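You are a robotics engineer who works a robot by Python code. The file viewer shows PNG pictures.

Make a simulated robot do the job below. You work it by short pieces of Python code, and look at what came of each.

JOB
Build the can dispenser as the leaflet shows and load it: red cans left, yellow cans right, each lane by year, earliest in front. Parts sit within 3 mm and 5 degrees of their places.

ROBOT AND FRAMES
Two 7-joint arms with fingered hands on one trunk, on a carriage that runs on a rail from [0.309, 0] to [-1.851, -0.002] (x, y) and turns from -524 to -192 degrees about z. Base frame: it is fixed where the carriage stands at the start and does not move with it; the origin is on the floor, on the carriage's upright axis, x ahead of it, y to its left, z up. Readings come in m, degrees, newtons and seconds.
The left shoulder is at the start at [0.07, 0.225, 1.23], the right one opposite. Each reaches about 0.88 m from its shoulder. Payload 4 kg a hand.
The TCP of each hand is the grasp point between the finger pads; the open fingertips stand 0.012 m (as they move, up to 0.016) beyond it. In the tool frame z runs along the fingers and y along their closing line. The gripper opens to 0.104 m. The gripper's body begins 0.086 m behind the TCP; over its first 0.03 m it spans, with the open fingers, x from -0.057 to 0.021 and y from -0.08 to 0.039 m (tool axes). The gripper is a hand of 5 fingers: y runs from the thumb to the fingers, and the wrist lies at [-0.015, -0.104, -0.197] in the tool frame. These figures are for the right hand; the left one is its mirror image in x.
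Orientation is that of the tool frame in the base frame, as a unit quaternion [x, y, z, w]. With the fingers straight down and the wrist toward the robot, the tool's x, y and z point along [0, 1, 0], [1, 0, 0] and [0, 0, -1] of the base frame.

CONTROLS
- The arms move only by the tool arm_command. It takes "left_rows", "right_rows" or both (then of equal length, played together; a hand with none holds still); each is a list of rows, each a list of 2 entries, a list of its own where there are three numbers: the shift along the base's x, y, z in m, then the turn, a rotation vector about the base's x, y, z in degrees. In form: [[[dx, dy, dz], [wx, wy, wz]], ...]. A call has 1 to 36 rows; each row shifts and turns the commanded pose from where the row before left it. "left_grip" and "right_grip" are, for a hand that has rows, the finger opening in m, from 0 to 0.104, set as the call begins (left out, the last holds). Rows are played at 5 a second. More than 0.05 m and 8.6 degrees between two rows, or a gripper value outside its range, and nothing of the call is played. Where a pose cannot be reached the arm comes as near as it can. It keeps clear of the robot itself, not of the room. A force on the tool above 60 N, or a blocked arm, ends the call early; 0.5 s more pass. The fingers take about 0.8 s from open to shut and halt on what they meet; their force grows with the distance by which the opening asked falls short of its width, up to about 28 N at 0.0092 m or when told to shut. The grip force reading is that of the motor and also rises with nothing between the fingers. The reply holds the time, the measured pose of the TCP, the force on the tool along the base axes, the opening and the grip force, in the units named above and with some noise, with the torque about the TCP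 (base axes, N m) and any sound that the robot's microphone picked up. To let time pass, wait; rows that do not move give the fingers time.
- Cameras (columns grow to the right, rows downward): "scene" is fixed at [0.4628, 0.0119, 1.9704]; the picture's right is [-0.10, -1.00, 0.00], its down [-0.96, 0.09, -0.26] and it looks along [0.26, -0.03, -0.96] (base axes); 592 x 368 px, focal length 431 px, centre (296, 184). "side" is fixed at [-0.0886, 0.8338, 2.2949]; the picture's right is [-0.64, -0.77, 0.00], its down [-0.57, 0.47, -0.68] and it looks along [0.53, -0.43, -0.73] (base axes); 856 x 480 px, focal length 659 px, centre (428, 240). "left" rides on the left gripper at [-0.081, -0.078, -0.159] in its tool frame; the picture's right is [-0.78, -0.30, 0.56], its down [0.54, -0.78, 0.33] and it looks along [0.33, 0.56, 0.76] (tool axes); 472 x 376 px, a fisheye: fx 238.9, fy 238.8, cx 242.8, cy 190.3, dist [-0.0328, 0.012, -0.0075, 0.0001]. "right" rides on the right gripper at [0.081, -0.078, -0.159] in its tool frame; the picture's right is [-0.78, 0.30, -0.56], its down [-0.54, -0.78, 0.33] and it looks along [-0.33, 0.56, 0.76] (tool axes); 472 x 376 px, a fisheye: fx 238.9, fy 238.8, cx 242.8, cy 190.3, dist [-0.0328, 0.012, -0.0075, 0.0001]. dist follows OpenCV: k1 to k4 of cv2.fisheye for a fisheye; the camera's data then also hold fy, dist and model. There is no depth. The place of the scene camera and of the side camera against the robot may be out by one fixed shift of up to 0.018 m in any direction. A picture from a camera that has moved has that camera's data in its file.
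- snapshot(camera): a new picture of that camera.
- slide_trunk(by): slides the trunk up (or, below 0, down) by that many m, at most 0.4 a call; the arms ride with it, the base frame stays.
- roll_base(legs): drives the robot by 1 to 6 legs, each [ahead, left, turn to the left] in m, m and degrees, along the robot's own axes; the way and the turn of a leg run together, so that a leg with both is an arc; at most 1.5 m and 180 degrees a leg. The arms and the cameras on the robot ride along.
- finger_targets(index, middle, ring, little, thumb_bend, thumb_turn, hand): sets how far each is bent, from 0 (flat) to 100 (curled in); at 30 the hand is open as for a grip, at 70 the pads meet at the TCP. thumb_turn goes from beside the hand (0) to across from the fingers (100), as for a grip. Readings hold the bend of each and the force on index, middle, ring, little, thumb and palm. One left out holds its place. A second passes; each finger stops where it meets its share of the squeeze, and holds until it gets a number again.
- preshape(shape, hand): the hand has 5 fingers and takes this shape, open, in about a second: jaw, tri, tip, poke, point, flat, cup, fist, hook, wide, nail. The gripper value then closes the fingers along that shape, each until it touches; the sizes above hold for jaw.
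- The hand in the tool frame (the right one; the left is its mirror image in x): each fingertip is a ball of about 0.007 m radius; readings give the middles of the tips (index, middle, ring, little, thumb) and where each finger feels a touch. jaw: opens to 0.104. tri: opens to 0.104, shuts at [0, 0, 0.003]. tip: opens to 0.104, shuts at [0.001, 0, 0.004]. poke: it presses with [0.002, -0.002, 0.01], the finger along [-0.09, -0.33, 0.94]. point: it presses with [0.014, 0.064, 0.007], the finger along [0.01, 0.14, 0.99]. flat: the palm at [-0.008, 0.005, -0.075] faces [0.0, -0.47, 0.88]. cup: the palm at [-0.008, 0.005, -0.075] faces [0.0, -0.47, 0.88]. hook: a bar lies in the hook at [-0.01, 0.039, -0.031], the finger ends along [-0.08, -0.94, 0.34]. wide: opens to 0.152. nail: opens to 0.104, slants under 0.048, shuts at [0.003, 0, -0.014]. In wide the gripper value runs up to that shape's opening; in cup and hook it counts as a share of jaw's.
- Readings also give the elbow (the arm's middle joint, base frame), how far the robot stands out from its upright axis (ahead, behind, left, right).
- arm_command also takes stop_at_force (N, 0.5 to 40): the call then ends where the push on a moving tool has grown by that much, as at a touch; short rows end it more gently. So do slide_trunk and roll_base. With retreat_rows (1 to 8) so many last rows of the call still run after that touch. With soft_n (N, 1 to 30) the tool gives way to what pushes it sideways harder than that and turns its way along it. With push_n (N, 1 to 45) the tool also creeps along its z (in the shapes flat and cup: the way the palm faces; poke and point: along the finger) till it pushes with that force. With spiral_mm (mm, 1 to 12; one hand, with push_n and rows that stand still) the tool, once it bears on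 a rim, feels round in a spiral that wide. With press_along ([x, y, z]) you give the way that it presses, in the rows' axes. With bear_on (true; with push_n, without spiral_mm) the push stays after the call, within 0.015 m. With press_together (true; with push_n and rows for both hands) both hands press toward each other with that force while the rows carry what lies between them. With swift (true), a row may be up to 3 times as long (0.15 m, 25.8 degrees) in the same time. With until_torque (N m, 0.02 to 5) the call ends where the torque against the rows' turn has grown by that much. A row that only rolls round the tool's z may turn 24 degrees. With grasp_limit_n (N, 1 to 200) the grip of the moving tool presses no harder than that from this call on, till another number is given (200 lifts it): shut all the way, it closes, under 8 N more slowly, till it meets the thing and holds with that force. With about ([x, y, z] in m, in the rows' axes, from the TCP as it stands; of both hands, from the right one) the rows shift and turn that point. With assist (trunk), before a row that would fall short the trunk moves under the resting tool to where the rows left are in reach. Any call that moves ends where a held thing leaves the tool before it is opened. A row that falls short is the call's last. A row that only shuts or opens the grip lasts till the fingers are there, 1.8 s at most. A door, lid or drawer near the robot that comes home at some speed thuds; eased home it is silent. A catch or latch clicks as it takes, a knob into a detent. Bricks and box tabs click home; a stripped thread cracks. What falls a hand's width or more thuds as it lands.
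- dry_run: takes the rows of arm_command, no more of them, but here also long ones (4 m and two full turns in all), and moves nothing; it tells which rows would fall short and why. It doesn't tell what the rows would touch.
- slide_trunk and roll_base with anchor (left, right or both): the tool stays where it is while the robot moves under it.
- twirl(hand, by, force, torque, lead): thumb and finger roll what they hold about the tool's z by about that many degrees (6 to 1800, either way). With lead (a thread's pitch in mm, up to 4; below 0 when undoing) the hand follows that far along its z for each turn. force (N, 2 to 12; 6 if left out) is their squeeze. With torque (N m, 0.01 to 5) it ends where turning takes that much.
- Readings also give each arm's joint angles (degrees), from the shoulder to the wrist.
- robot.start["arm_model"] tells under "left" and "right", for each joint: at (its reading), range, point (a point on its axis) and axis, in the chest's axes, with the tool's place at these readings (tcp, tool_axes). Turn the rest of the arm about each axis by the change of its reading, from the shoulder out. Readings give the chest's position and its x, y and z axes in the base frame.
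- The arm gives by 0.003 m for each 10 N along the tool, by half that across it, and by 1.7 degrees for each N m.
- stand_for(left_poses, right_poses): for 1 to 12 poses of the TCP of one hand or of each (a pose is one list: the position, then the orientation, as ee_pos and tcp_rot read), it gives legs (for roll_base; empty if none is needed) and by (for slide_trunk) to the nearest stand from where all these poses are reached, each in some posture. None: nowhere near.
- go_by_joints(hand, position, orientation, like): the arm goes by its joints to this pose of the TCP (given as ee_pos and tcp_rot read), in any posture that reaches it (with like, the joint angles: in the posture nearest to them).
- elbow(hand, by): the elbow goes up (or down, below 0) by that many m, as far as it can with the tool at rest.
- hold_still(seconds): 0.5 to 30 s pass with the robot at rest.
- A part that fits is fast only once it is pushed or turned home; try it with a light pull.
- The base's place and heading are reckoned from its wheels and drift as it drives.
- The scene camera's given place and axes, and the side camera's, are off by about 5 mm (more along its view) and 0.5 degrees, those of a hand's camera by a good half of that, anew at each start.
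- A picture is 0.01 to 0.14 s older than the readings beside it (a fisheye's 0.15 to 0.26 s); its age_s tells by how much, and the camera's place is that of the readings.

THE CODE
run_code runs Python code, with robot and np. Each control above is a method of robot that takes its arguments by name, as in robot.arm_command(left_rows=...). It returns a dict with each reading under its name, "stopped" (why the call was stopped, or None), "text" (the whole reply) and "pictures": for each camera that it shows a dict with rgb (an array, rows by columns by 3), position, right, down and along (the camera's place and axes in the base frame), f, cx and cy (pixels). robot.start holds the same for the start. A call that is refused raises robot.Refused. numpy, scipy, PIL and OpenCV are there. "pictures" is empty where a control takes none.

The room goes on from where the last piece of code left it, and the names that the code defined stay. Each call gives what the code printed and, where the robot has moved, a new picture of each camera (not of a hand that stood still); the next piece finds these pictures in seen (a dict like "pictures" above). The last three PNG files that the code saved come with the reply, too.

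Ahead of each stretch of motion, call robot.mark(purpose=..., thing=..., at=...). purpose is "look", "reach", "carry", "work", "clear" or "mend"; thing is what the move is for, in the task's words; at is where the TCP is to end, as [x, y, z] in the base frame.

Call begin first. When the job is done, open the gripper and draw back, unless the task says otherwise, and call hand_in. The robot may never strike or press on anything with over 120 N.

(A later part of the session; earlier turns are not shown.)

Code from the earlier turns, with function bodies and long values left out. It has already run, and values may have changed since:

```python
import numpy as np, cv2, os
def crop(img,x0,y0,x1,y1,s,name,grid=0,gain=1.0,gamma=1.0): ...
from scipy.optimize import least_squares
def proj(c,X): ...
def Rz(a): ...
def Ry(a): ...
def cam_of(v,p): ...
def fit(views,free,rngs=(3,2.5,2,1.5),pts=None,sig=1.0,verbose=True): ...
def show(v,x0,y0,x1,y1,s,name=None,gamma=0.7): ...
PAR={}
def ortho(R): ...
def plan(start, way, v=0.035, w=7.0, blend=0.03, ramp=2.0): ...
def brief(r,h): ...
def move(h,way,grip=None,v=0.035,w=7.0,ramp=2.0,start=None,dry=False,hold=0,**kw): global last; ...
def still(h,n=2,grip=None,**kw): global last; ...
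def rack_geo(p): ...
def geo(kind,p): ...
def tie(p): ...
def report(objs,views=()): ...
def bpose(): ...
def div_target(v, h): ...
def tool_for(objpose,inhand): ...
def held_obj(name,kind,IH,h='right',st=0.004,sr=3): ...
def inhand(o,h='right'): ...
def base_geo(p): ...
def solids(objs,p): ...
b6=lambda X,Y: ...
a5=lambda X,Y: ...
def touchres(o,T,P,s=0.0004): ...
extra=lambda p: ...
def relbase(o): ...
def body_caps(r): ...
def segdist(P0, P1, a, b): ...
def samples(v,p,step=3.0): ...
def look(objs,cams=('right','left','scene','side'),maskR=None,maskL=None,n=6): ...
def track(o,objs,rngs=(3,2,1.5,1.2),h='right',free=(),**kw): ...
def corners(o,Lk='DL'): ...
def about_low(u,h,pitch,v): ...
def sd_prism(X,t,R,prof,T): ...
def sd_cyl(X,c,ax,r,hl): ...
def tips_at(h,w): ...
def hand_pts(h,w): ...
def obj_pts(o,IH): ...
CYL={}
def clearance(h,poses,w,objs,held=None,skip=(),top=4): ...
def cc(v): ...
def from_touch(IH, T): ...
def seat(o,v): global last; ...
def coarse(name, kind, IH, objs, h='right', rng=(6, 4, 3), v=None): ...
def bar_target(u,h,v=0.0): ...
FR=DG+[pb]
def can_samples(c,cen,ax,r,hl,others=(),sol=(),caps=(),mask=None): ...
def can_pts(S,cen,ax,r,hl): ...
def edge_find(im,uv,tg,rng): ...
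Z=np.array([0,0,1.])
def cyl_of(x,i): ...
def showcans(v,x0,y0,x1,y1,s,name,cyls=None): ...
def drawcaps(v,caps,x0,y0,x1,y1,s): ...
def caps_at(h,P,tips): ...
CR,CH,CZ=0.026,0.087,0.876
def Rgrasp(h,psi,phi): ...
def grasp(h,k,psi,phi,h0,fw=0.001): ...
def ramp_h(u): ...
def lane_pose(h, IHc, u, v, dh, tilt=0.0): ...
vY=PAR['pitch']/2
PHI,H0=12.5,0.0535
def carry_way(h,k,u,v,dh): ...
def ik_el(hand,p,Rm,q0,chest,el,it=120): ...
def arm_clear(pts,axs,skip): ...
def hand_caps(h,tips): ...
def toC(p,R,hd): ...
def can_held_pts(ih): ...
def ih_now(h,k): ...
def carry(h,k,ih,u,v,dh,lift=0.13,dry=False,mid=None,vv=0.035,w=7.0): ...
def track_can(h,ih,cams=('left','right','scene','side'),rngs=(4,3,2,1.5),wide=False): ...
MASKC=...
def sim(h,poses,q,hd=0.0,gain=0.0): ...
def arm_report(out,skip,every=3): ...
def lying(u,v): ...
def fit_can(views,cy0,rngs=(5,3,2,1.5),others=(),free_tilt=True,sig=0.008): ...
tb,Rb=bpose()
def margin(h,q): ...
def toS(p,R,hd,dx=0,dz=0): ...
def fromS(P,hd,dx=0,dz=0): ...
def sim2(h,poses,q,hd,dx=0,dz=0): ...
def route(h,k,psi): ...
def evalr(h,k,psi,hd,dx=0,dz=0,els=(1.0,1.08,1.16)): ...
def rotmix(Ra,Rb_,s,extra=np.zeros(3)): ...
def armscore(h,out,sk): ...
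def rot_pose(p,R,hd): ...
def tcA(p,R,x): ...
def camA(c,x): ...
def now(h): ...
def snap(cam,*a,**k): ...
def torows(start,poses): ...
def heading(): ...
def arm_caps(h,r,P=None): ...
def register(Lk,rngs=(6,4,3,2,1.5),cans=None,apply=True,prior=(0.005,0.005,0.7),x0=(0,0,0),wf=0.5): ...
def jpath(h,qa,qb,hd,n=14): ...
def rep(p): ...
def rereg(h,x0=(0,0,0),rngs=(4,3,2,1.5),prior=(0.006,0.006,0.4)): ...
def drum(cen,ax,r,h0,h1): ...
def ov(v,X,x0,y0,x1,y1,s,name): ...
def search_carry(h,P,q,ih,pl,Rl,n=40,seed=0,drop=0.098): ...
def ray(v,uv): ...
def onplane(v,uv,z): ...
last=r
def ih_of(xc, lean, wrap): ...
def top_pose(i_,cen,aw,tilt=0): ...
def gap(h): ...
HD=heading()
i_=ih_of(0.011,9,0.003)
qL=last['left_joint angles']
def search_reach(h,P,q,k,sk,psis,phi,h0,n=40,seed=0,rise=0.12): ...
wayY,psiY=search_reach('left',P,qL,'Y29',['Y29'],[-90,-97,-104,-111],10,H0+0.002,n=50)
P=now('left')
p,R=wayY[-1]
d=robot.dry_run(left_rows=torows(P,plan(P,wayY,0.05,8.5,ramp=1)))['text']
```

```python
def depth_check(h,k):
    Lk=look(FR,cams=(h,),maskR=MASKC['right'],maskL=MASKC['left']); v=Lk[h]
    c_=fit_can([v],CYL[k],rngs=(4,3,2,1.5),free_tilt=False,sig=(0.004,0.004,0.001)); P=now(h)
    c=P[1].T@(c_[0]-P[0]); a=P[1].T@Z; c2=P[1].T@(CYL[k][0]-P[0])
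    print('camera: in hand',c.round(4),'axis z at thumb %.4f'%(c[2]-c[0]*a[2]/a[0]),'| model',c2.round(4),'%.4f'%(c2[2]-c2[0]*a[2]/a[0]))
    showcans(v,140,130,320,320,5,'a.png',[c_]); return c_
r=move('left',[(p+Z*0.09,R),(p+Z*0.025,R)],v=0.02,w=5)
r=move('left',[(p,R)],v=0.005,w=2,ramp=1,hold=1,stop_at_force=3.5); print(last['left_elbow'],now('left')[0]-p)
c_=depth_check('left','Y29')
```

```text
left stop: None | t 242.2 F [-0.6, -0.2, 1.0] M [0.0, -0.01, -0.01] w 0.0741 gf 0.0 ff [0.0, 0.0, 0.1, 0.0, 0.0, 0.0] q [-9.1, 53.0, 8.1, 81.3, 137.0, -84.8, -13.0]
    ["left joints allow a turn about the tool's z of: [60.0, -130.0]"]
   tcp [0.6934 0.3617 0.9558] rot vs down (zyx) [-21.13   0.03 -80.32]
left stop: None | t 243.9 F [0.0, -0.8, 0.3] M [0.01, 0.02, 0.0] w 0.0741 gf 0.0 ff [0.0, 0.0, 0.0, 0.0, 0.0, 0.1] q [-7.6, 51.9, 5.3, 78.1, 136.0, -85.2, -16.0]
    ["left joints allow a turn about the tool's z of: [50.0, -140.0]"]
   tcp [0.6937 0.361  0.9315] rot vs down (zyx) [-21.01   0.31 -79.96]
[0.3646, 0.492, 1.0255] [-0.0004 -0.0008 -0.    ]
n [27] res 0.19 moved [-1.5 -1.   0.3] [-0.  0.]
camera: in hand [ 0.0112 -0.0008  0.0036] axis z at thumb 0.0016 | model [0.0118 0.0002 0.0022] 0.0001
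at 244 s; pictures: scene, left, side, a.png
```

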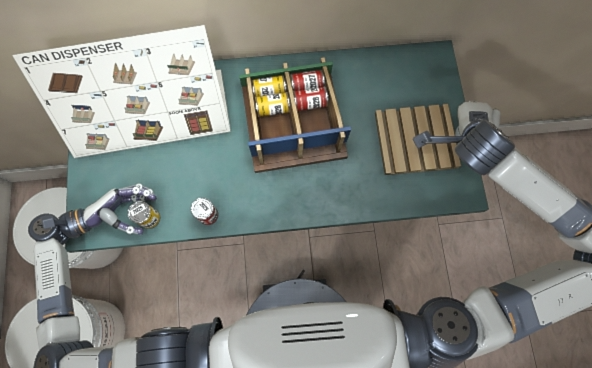

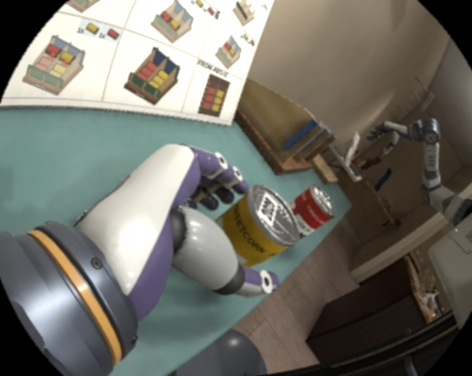

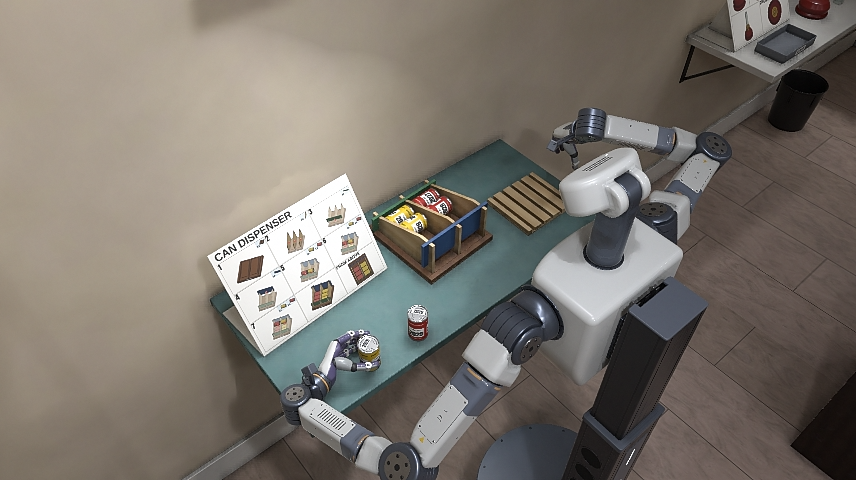

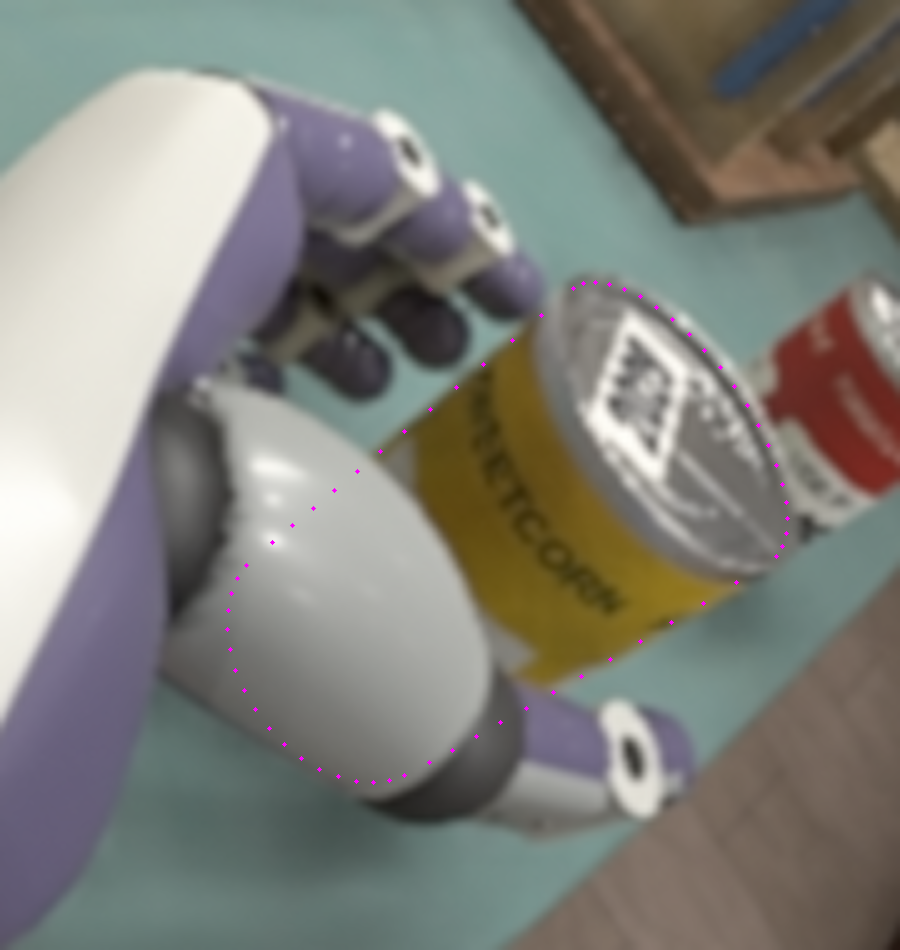

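```python
r=still('left',7,grip=0.0,grasp_limit_n=20); g0=gap('left'); print(g0,last['left_touch'],last['left_bend'])
P=now('left'); cm=(c_[0]+CYL['Y29'][0])/2; ihL=(P[1].T@(cm-P[0]),P[1].T@Z); T=np.array([t for t in last['left_fingertips']]); ihL[0][1]=(T[:2,1].mean()+T[4,1])/2; print(ihL)
CYL.pop('Y29')
pl,Rl=lane_pose('left',ihL,-0.040,vY,0.10,0)
robot.mark(purpose='carry',thing='yellow 2029 can',at=rep(pl-Z*0.078))
r=move('left',[(P[0]+Z*0.035,P[1])],v=0.012,ramp=2); g1=gap('left'); print(g0,g1)
P=now('left'); qL=last['left_joint angles']
def search_carry(h,P,q,ih,pl,Rl,n=40,seed=0,drop=0.078,lift=0.08):
    rng=np.random.default_rng(seed); res=[]; top=P[0]+Z*lift
    for it in range(n):
        f=rng.uniform(0.3,0.75); pm=top+(pl-top)*f+rng.normal(0,0.025,3)+[0.02,0.01,0]; pm[2]=rng.uniform(1.06,1.11); s=rng.uniform(0.05,0.6); ex=rng.normal(0,6,3)+[-5,0,-3]
        way=[(top,P[1]),(pm,rotmix(P[1],Rl,s,ex)),(pl+Z*0.03,Rl),(pl,Rl)]
        pls=plan(P,way,0.04,7.5); out=sim(h,pls+[(pl-Z*drop,Rl)],q,hd=HD); err,st,mg,ac,Q=armscore(h,out[2:-1],[]); ac=min(ac,armscore(h,out[-2:],[])[3]); j6=Q[:,5].max()
        cl=clearance(h,pls[3:-3],0.052,FR,held=can_held_pts(ih),top=1)[0]
        res.append((err*1000+st-min(mg,15)+max(0,40-ac)+max(0,32-cl[0])+len(pls)*0.7+max(0,j6+40),pm,s,ex,err,st,mg,ac,Q[-1],out[-1][1][3],way,len(pls),cl,j6))
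    res.sort(key=lambda x:x[0])
    for r_ in res[:4]: print(round(r_[0]),r_[1].round(2),round(r_[2],2),r_[3].round(0),'err %.3f step %.0f marg %.0f ac %d'%r_[4:8],r_[8].round(0),r_[9].round(2),r_[11],r_[12],round(r_[13]))
    return res[0][10]
way=search_carry('left',P,qL,ihL,pl,Rl,n=50)
pls=plan(P,way,0.028,5.5,ramp=3); print(len(pls),clearance('left',pls,0.052,FR,held=can_held_pts(ihL),top=4))
crop(snap('left'),140,130,320,320,5,'a.png',gamma=0.8);
```

```text
left stop: None | t 246.5 F [-0.3, -0.2, 0.3] M [-0.02, -0.09, -0.01] w 0.0403 gf 20.1 ff [10.4, 6.1, 3.8, 0.6, 20.5, 0.0] q [-7.5, 51.9, 5.4, 78.1, 136.0, -85.2, -16.1]
    ["left joints allow a turn about the tool's z of: [50.0, -140.0]"]
   tcp [0.6938 0.361  0.9316] rot vs down (zyx) [-21.03   0.18 -79.91]
(array([59.1, 59.7, 60.2]), [10.4, 6.1, 3.8, 0.6, 20.5, 0.0], 0.0403) [[-0.0049, 0.0214, 0.003], [0.0106, 0.0216, 0.0037], [0.0273, 0.0214, 0.0008], [0.0427, 0.0182, -0.0088], [-0.001, -0.0299, 0.0018]] [56.0, 56.0, 56.0, 60.0, 54.0, 100.0]
(array([ 0.0116, -0.0046,  0.0029]), array([-0.9845, -0.0031, -0.1752]))
left stop: None | t 247.8 F [-0.1, -0.8, -1.7] M [0.02, 0.01, 0.03] w 0.0404 gf 19.9 ff [9.7, 6.0, 3.7, 1.2, 20.7, 0.0] q [-9.9, 54.2, 9.0, 83.1, 137.7, -83.8, -11.7]
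    ["left joints allow a turn about the tool's z of: [60.0, -130.0]"]
   tcp [0.6956 0.3611 0.966 ] rot vs down (zyx) [-20.96   0.19 -79.94]
(array([59.1, 59.7, 60.2]), [10.4, 6.1, 3.8, 0.6, 20.5, 0.0], 0.0403) (array([59.3, 59.9, 60.4]), [9.7, 6.0, 3.7, 1.2, 20.7, 0.0], 0.0404)
12 [0.83 0.13 1.1 ] 0.33 [-14.  10.   3.] err 0.000 step 11 marg 14 ac 127 [  82.   13.  -79.   92.   44. -100.   72.] [0.7  0.28 1.15] 22 (33.4, 'p1', 'held', 13) -55
12 [0.79 0.16 1.1 ] 0.31 [-12.   8.  -5.] err 0.000 step 11 marg 13 ac 119 [  81.   13.  -78.   92.   42. -101.   70.] [0.7  0.28 1.14] 21 (32.6, 'pb', 'held', 11) -59
12 [0.84 0.16 1.11] 0.25 [-18.   0.   1.] err 0.000 step 10 marg 14 ac 121 [  81.   13.  -78.   92.   43. -101.   71.] [0.7  0.28 1.15] 23 (35.7, 'p1', 'held', 15) -50
13 [0.86 0.2  1.1 ] 0.36 [-23.   1.  -9.] err 0.000 step 10 marg 13 ac 114 [  80.   12.  -76.   92.   41. -102.   70.] [0.7  0.28 1.14] 22 (38.7, 'p1', 'held', 15) -62
31 [(14.9, 'p1', 'held', 30), (15.1, 'p2', 'held', 30), (35.0, 'pb', 'held', 19), (37.5, 'table', 'held', 0)]
at 248 s; pictures: scene, left, side, a.png
```

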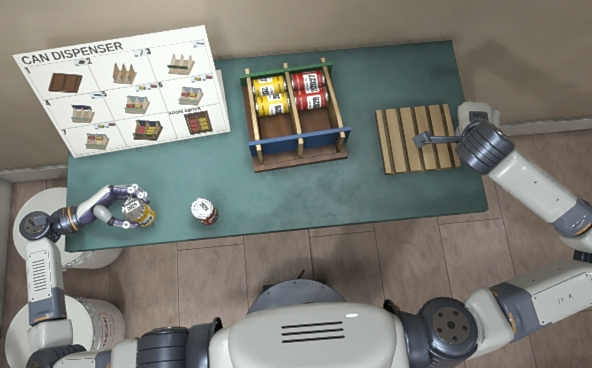

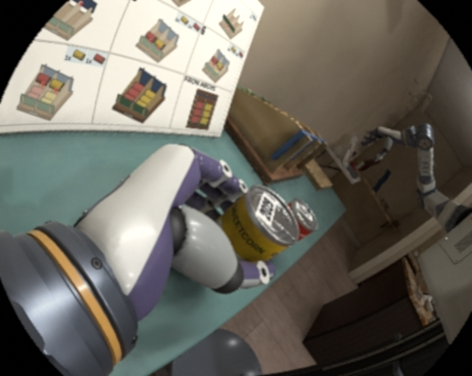

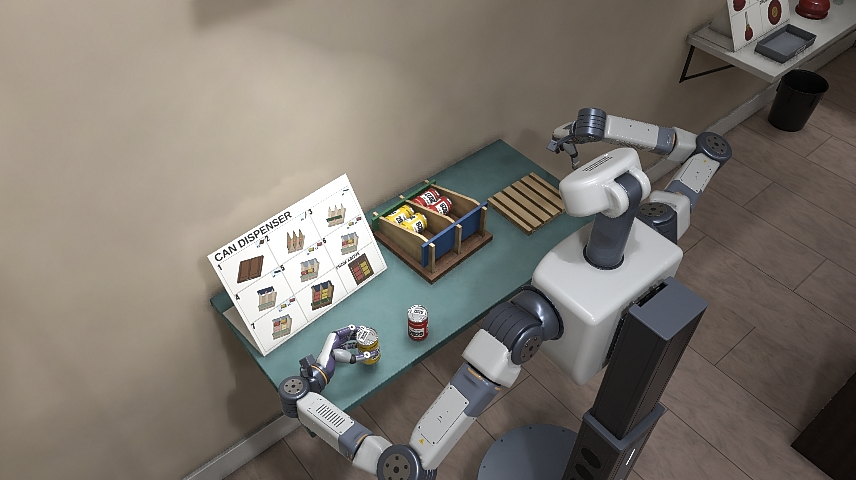

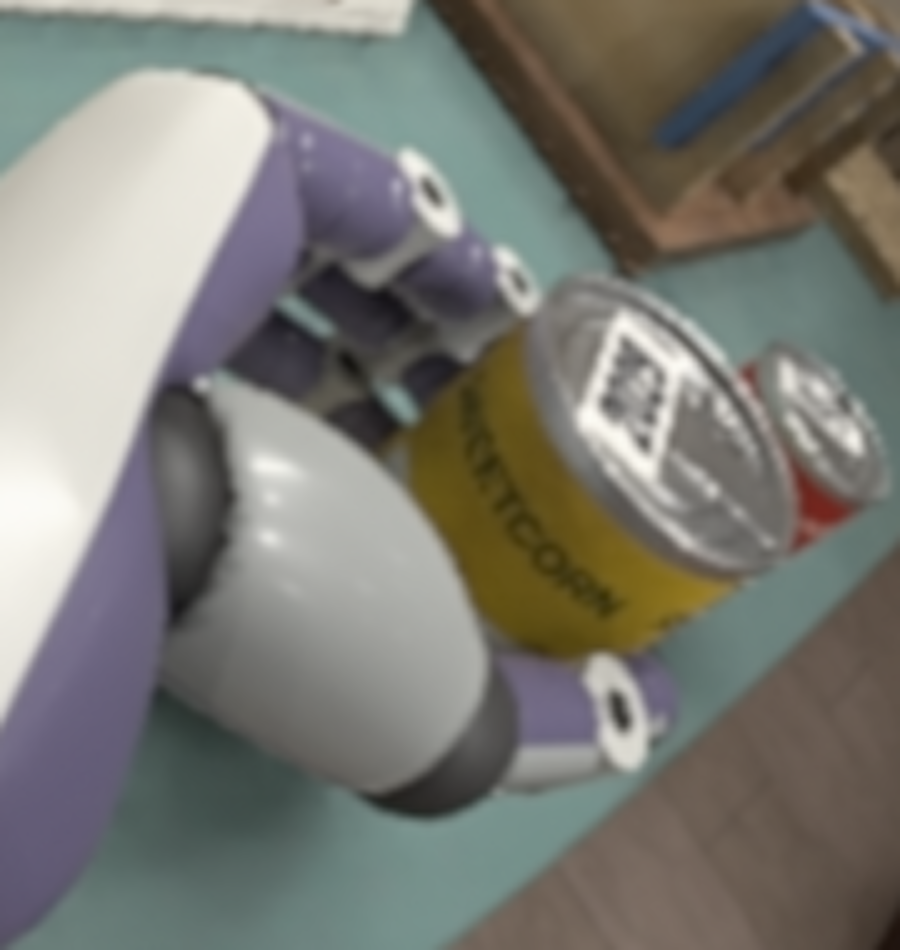

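```python
def tz(h):
    t=last[h+'_touch']; return round(float(np.mean([t[i][2] for i in (0,1,2,4)]))*1e3,2)
print(last['left_touch'],tz('left'))
d=robot.dry_run(left_rows=torows(P,pls+[(pl-Z*0.04,Rl),(pl-Z*0.078,Rl)]))['text']; print(d)
if tz('left')>1.5 and 'every row is in reach' in d:
    r=move('left',way,v=0.028,w=5.5,ramp=3,hold=2); print(gap('left'),tz('left'),last['left_touch'])
    rereg('left',x0=(0,0,0))
    ih3,cy3,Lk=track_can('left',ihL); print(ih3)
    showcans(Lk['left'],140,130,320,320,5,'a.png',[cy3]); showcans(Lk['scene'],220,40,380,190,6,'b.png',[cy3]); show(Lk['left'],100,20,460,376,3,'c.png')
```

```text
[[-0.0065, 0.0212, 0.0031], [0.0108, 0.0207, 0.0032], [0.0267, 0.0211, 0.0012], [0.0418, 0.0171, -0.0098], [0.0007, -0.0306, 0.0023]] 2.45
every row is in reach
left fingertips at the last pose, as now bent (base frame): [[0.921, -0.002, 0.962], [0.921, 0.015, 0.965], [0.92, 0.03, 0.971], [0.914, 0.042, 0.987], [0.861, 0.0, 0.964]]
left stop: None | t 254.5 F [0.7, -1.1, -3.0] M [-0.01, -0.03, -0.03] w 0.0401 gf 20.1 ff [9.3, 6.1, 3.5, 0.1, 19.2, 0.0] q [81.0, 12.3, -77.3, 92.1, 42.5, -101.5, 70.6]
    ["left joints allow a turn about the tool's z of: [150.0, -90.0]"]
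   tcp [0.8961 0.0054 1.0442] rot vs down (zyx) [ 3.97 -0.02 10.06]
(array([59.3, 59.9, 60.4]), [9.3, 6.1, 3.5, 0.1, 19.2, 0.0], 0.0401) 1.85 [[-0.0051, 0.0207, 0.0018], [0.0113, 0.0207, 0.0027], [0.0264, 0.0214, 0.0011], None, [-0.0001, -0.0305, 0.0018]]
reg [-0.3 -1.2] -0.0 views [-0.01 -0.03 -1.78 -0.23 -0.01  0.  ] n [943] 0 med 0.27 inl 440
TC [0.0012 0.0008 0.0914]
can rel base mm [-41.3  51.1 145.2] yaw -1.0 tilt -9.9 n [29] res 0.24 moved [0.4 0.8 0.9]
  view left78 [0.0, -0.3, -1.6] [-0.16, 0.0, 0.02]
  view right78 [-0.4, 0.8, 0.6] [0.06, -0.02, 0.07]
(array([ 0.0125, -0.0042,  0.0021]), array([-0.9399, -0.021 , -0.3408]))
at 255 s; pictures: scene, left, side, a.png, b.png, c.png
```

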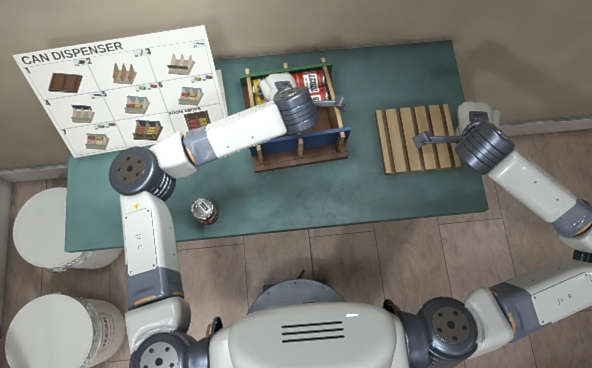

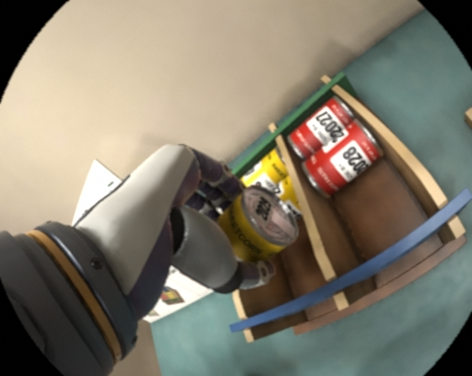

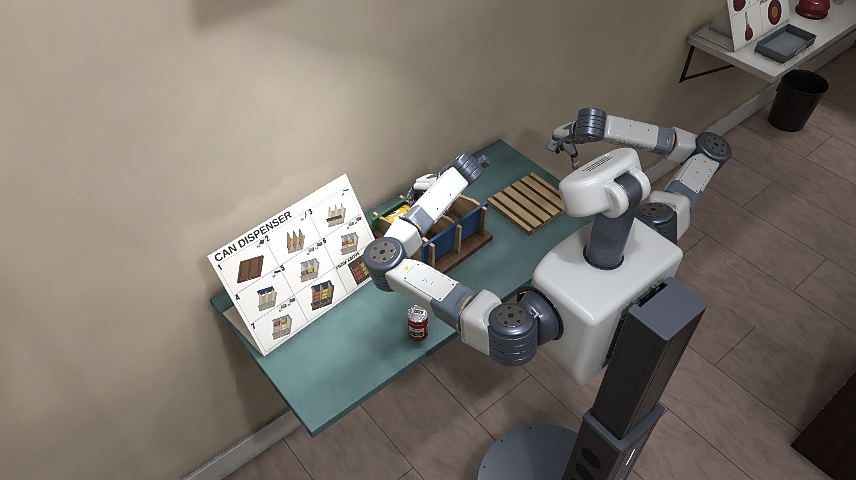

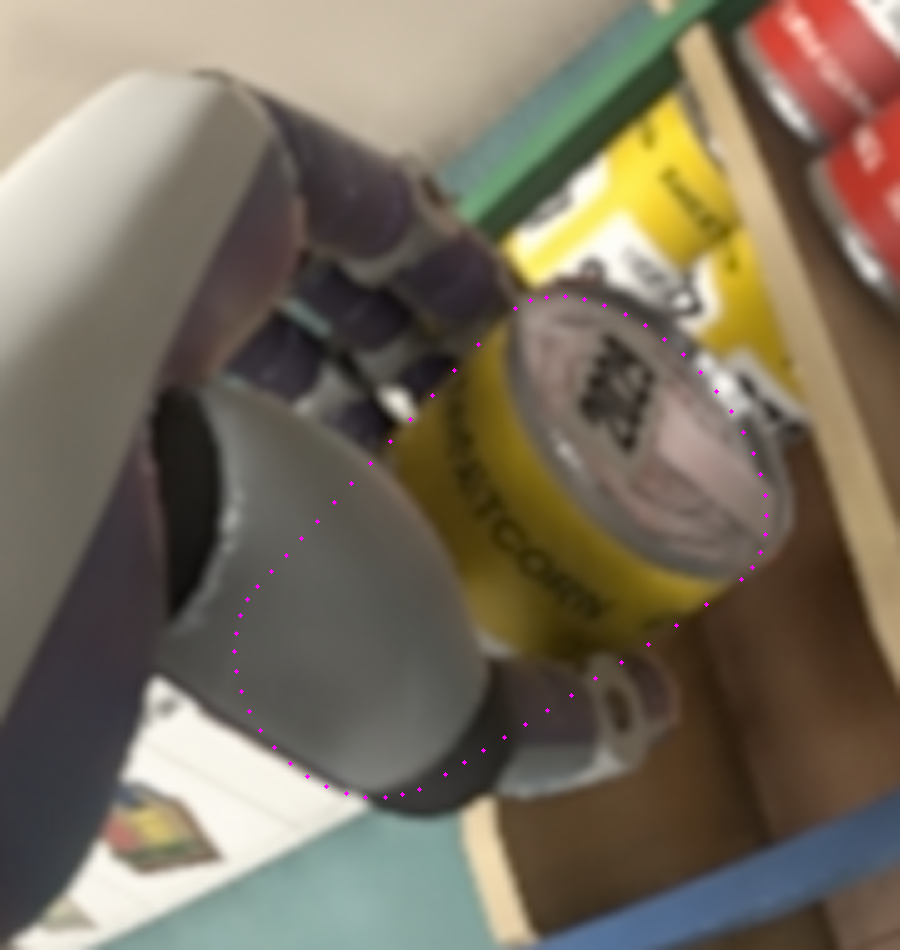

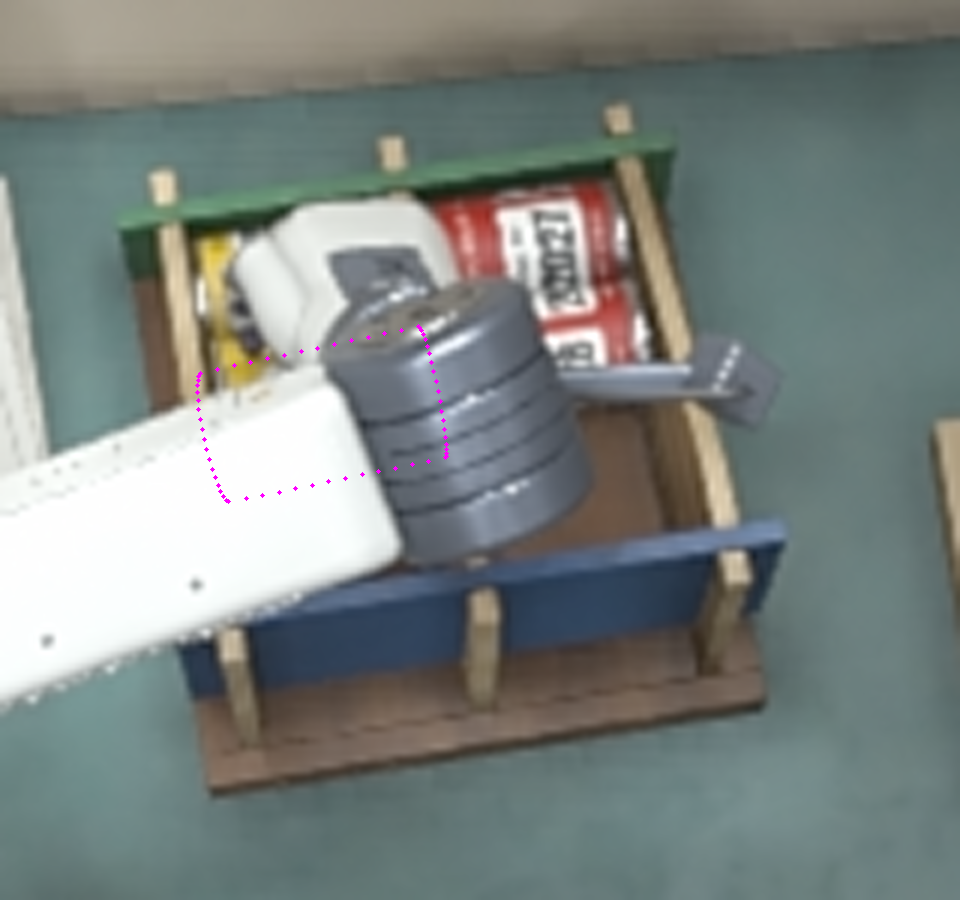

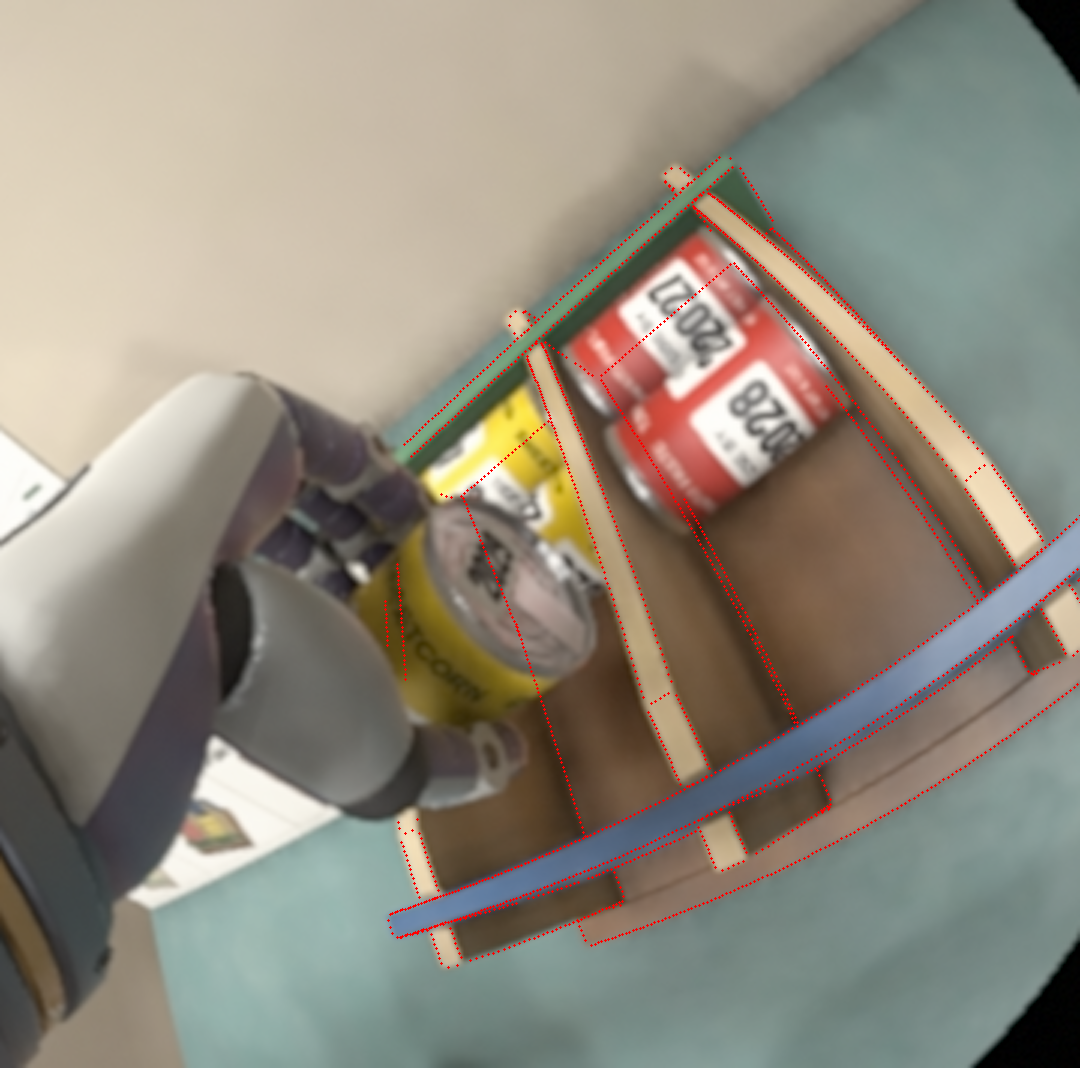

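```python
i_=ih_of(0.0118,12.3,0.003); i_[0][1]=0; i_[1][1]=-0.005; print(i_)
HD=heading()
for dh in (0.018,0.022):
  for u in (-0.038,-0.040,-0.042):
    pl,Rl=lane_pose('left',i_,u,vY+0.0003,dh)
    print(dh,u,clearance('left',[(pl+Z*z,Rl) for z in (0,0.01,0.02,0.04,0.06,0.08)],0.0575,FR,top=4))
pl,Rl=lane_pose('left',i_,-0.040,vY+0.0003,0.0235)
r=move('left',[(pl+Z*0.072,Rl),(pl,Rl)],v=0.006,w=2,ramp=1,hold=1,stop_at_force=3.0)
print(now('left')[0]-pl,gap('left'),tz('left'))
Lk=look(FR,cams=('left',),maskR=MASKC['right'],maskL=MASKC['left']); x=register(Lk,apply=False,rngs=(3,2,1.5),prior=(0.004,0.004,0.3),wf=1.0)
show(Lk['left'],100,60,460,376,3,'c.png')
P=now('left'); P=tcA(*P,x[:3]); print(clearance('left',[(P[0]+Z*x[5],P[1])],0.0575,FR,top=4))
```

```text
(array([0.0118, 0.    , 0.0031]), array([-0.977, -0.005, -0.213]))
0.018 -0.038 [(-0.7, 'Y28L', 'index2', 0), (6.8, 'pb', 'thumb0', 0), (6.9, 'p2', 'thumb0', 0), (12.4, 'p1', 'little2', 0)]
0.018 -0.04 [(0.9, 'Y28L', 'index2', 0), (4.8, 'pb', 'thumb0', 0), (7.0, 'p2', 'thumb0', 0), (12.4, 'p1', 'little2', 0)]
0.018 -0.042 [(2.5, 'Y28L', 'index2', 0), (2.8, 'pb', 'thumb0', 0), (7.0, 'p2', 'thumb0', 0), (12.4, 'p1', 'little2', 0)]
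0.022 -0.038 [(2.0, 'Y28L', 'index2', 0), (6.8, 'pb', 'thumb0', 0), (7.6, 'p2', 'thumb0', 0), (12.4, 'p1', 'little2', 0)]
0.022 -0.04 [(3.6, 'Y28L', 'index2', 0), (4.8, 'pb', 'thumb0', 0), (7.7, 'p2', 'thumb0', 0), (12.4, 'p1', 'little2', 0)]
0.022 -0.042 [(2.8, 'pb', 'thumb0', 0), (5.2, 'Y28L', 'index2', 0), (7.7, 'p2', 'thumb0', 0), (12.4, 'p1', 'little2', 0)]
left stop: stopped in row 9 (left hand): the force on the tool changed by as much as was asked; the commanded pose now lies on the row's line, as far along as the tool got | t 257.1 F [0.1, -0.5, -2.5] M [-0.02, -0.03, 0.04] w 0.0383 gf 20.5 ff [6.1, 7.4, 4.5, 0.0, 17.9, 0.0] q [78.7, 11.8, -80.9, 91.4, 40.0, -100.1, 71.7]
    ["left joints allow a turn about the tool's z of: [150.0, -90.0]", "stopped in row 9 (left hand): the force on the tool changed by as much as was asked; the commanded pose now lies on the row's line, as far along as the tool got"]
   tcp [0.8934 0.0048 1.0064] rot vs down (zyx) [ 4.05 -0.02 12.33]
[0.0004 0.0002 0.0411] (array([52.3, 56.8, 56.4]), [6.1, 7.4, 4.5, 0.0, 17.9, 0.0], 0.0383) 1.05
reg [-0.3  1.3] -0.12 views [-0.02  0.08 -1.77 -0.27 -0.01 -0.03] n [1028] 0 med 0.24 inl 535
[(11.2, 'pb', 'thumb1', 0), (24.2, 'p2', 'thumb1', 0), (30.6, 'p1', 'ring2', 0), (37.5, 'Y28L', 'index2', 0)]
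at 257 s; pictures: scene, left, side, c.png
```

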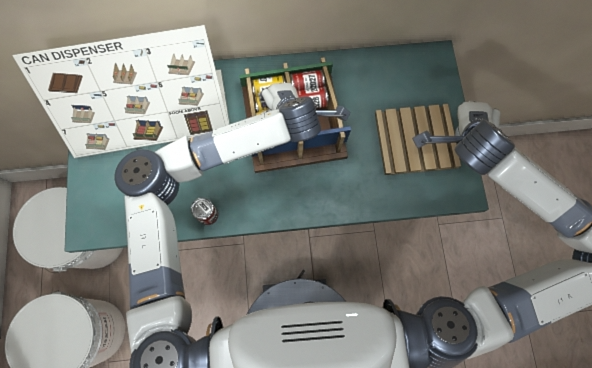

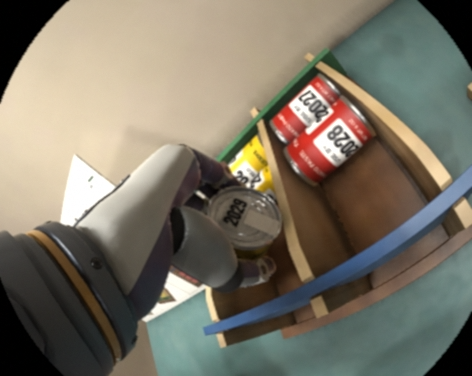

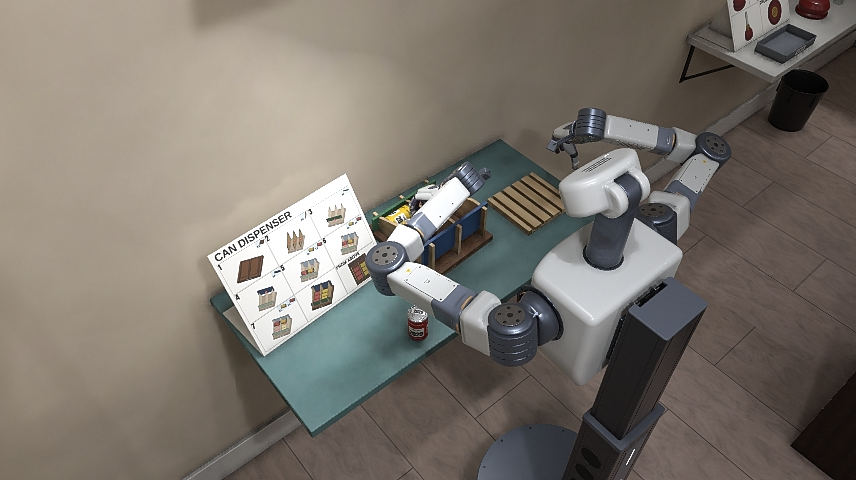

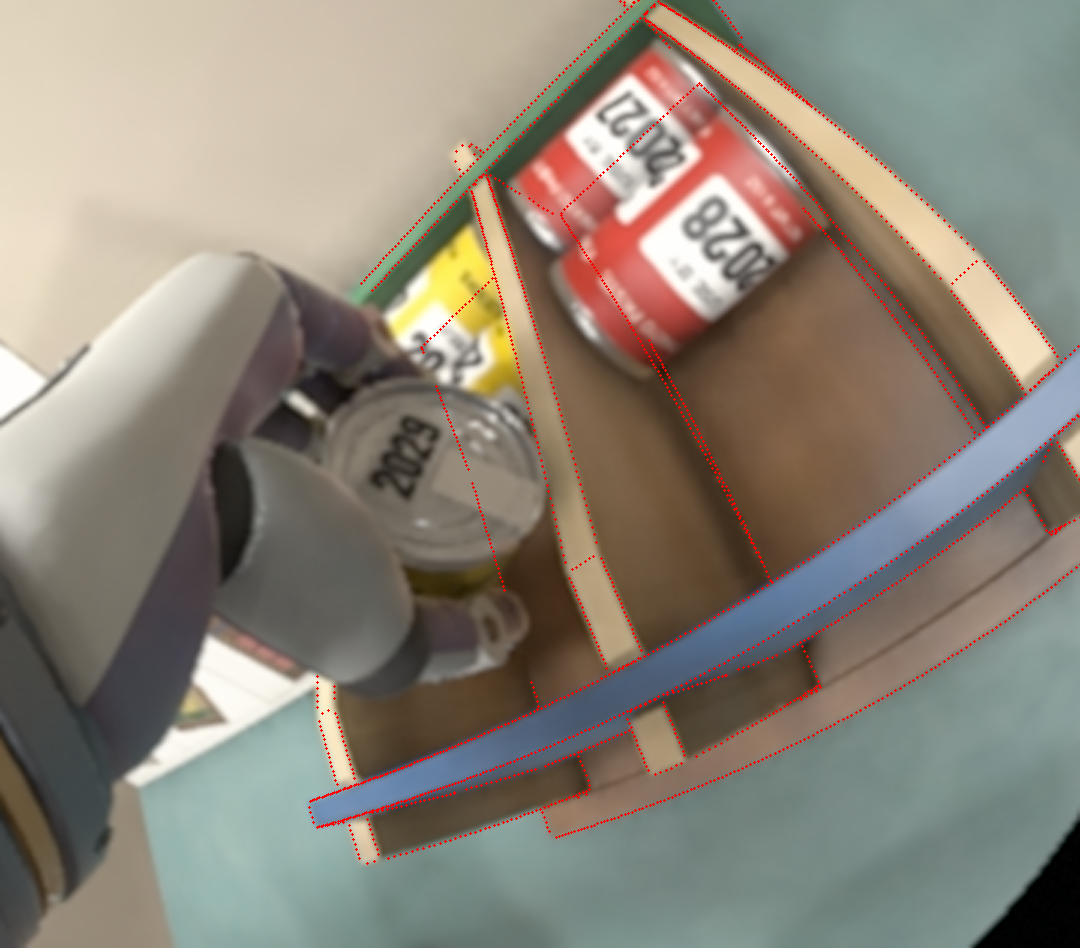

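```python
print(last['left_touch'],last['left_fingertips'],last['left_bend'])
Lk=look(FR,maskR=MASKC['right'],maskL=MASKC['left']); fit([Lk['left']],[Lk['left']['name']],rngs=(3,2,1.5))
crop(Lk['left']['c'],180,160,310,290,8,'a.png',gamma=0.7); crop(Lk['side']['c'],380,170,470,250,11,'b.png',gamma=0.8); crop(Lk['right']['c'],0,0,130,130,7,'c.png',gamma=0.8);
```

```text
[[-0.0048, 0.0169, 0.0008], [0.0116, 0.0205, 0.0025], [0.0288, 0.0193, 0.0007], None, [-0.0002, -0.0292, 0.0002]] [[-0.0058, 0.0206, 0.003], [0.0126, 0.0251, 0.0029], [0.0281, 0.0247, 0.0015], [0.0417, 0.0206, -0.0127], [-0.0011, -0.0317, 0.0032]] [60.0, 56.0, 57.0, 62.0, 55.0, 100.0]
left80 1035 med|r| 0.28;
at 257 s; pictures: a.png, b.png, c.png
```

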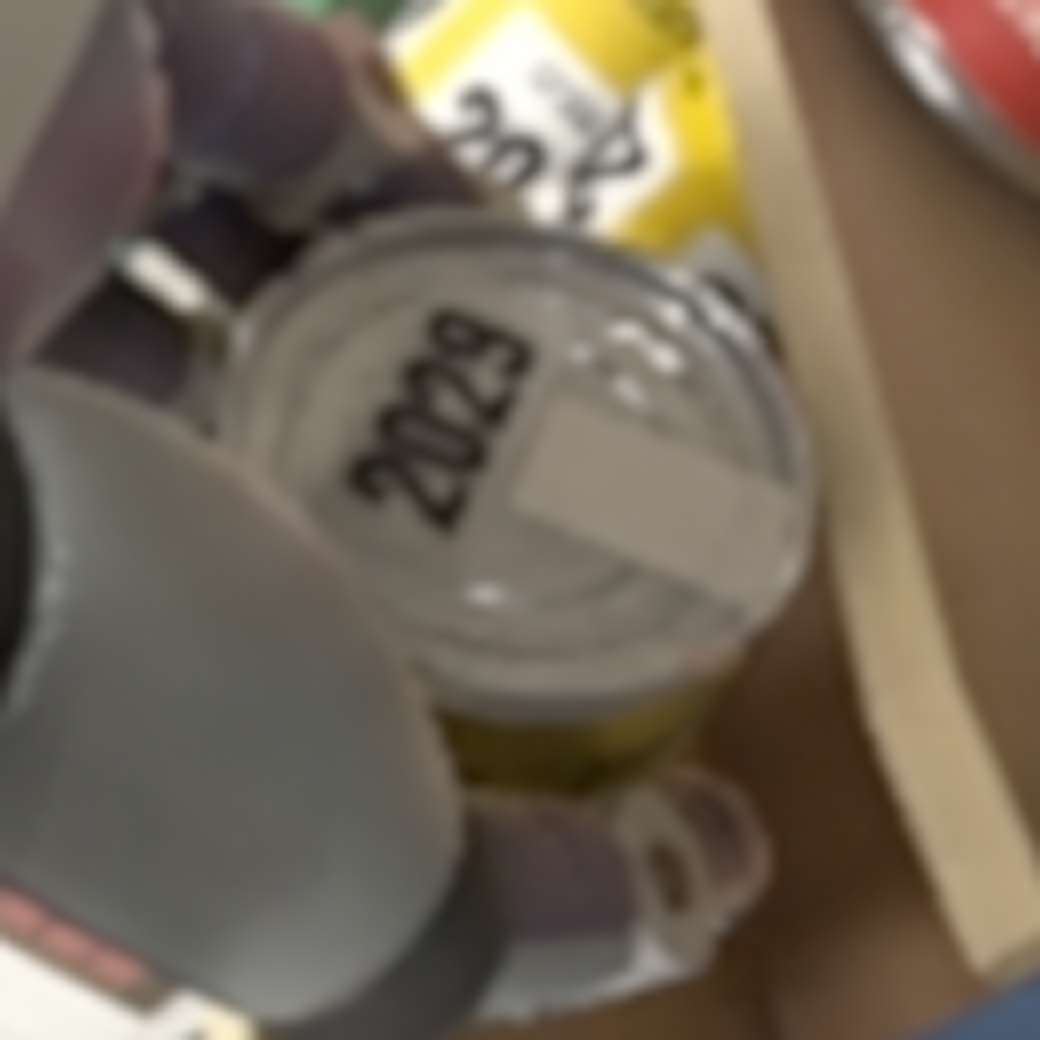

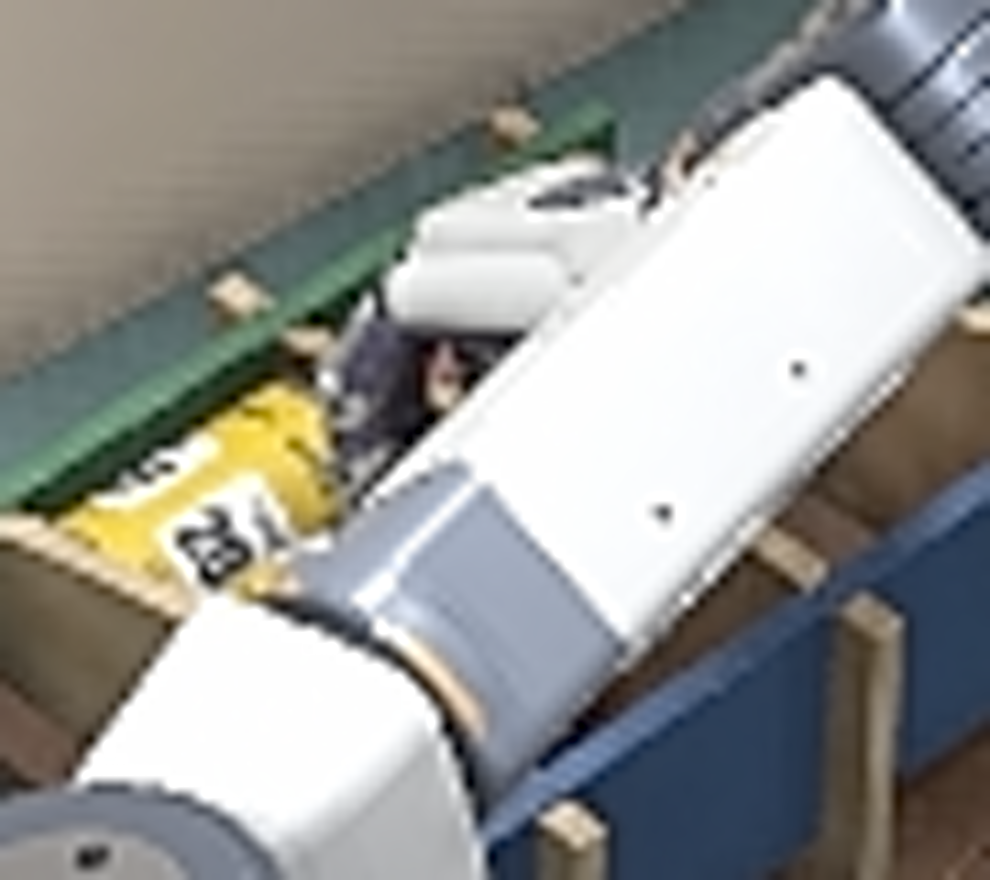

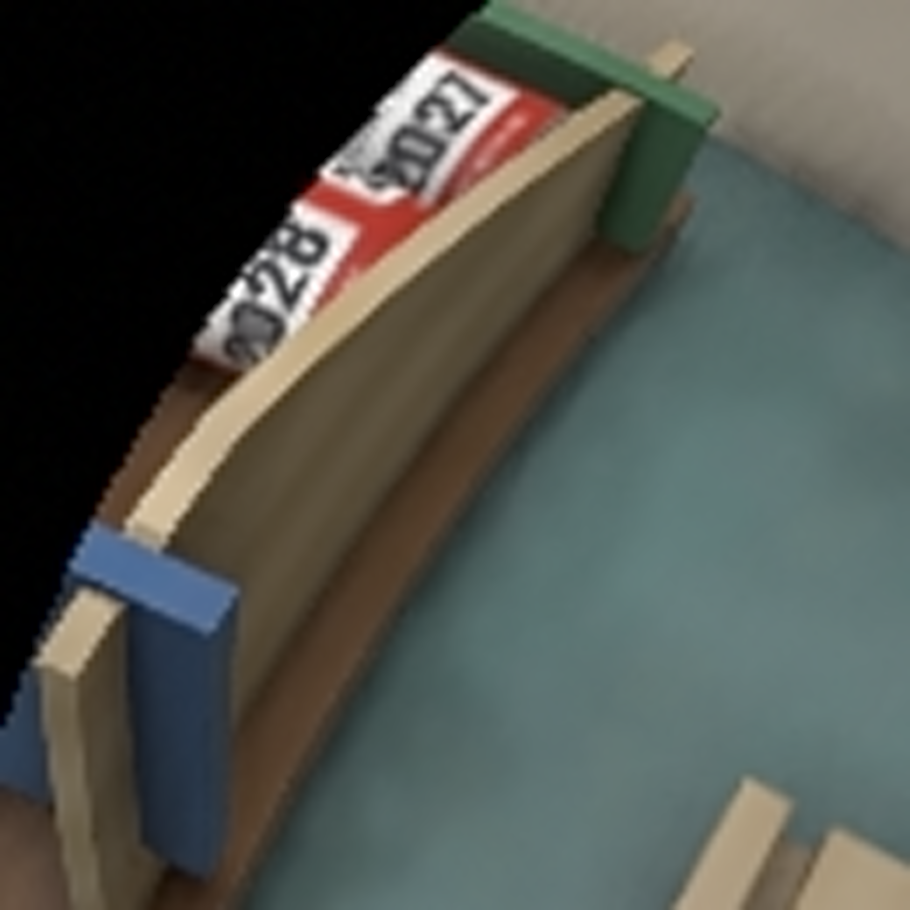

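```python
v=Lk['left']; c=cam_of(v,PAR); n=v['name']; off=np.array([PAR[n+'.'+k] for k in 'xyz']); print(off)
P=now('left'); Pw=(P[0]+off,P[1])
px=lambda L:np.array(L,float)/8+[180-0.5,160-0.5]
rim=px([(490,208),(400,215),(320,245),(255,305),(222,385),(600,237),(700,290),(770,360),(815,450),(810,550),(765,625)])
band=px([(450,712),(500,722),(550,725),(600,716),(640,700)]); sidep=px([(722,685),(705,720),(688,755)])
T=np.array([t for t in last['left_touch'] if t is not None],float)@Pw[1].T+Pw[0]
def circ(cen,a,s,r,n=720):
    e1=np.cross(a,[0.3,0.5,0.8]); e1/=np.linalg.norm(e1); e2=np.cross(a,e1); t=np.linspace(0,2*np.pi,n); return cen+a*s+r*(np.outer(np.cos(t),e1)+np.outer(np.sin(t),e2))
def d2(U,pts): return np.linalg.norm(U[None]-pts[:,None],axis=2).min(1)
def pose(x): a=Pw[1]@Ry(-x[3])@Rz(x[4])@[-1,0,0]; return Pw[0]+Pw[1]@x[:3],a
def f(x):
    cen,a=pose(x); d=T-cen
    return np.r_[d2(proj(c,circ(cen,a,CH/2,CR,2000)),rim),d2(proj(c,circ(cen,a,CH/2-0.004,CR-0.0004,2000)),band)*0.5,(np.linalg.norm(d-np.outer(d@a,a),axis=1)-0.025)/0.001]
for t0 in (30,45,60):
    s=least_squares(f,[0.008,-0.004,0.008,t0,0],x_scale=[1e-3]*3+[1,1],diff_step=None,jac='3-point'); cen,a=pose(s.x); print(s.x.round(4),s.cost.round(2),'tool axis',(Pw[1].T@a).round(2),'rel base',(Rb.T@(cen-tb)*1e3).round(1),(Rb.T@a).round(2))
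cyT=(cen,a,CR,CH/2); showcans(v,180,160,310,290,8,'a.png',[cyT])
X=np.vstack([circ(cen,a,s_,CR,120) for s_ in np.linspace(-CH/2,CH/2,12)]); Xb=(X-tb)@Rb*1e3
print('v range',Xb[:,1].min(),Xb[np.argmin(Xb[:,1])],Xb[:,1].max(),Xb[np.argmax(Xb[:,1])],'lowest',Xb[np.argmin(Xb[:,2])])
for o,nm in zip(FR,('base','p1','p2','p3','pg','pb')): print(nm,round(min(sd_prism(X,*s_).min() for s_ in solids([o],PAR))*1e3,1),end='; ')
print('Y28',sd_cyl(X,*CYL['Y28L']).min())
```

```text
[-0.0005 -0.     -0.0018]
[ 0.0122 -0.0046 -0.0022 40.4343 -2.6031] 3.0 tool axis [-0.76  0.05 -0.65] rel base [-44.6  50.6 110.4] [ 0.05 -0.88  0.47]
[ 0.0122 -0.0046 -0.0022 40.4007 -2.6326] 3.0 tool axis [-0.76  0.05 -0.65] rel base [-44.7  50.6 110.4] [ 0.05 -0.88  0.47]
[ 0.0122 -0.0046 -0.0022 40.409  -2.6276] 3.0 tool axis [-0.76  0.05 -0.65] rel base [-44.6  50.6 110.4] [ 0.05 -0.88  0.47]
v range 0.01008412358020416 [-45.5644   0.0101 108.1773] 101.25403566382498 [-44.4155 101.254  112.7458] lowest [-45.8379  76.7697  67.0213]
base 49.8; p1 -0.2; p2 3.6; p3 96.7; pg 125.4; pb 26.6; Y28 0.03743311544973066
at 257 s; pictures: a.png
```

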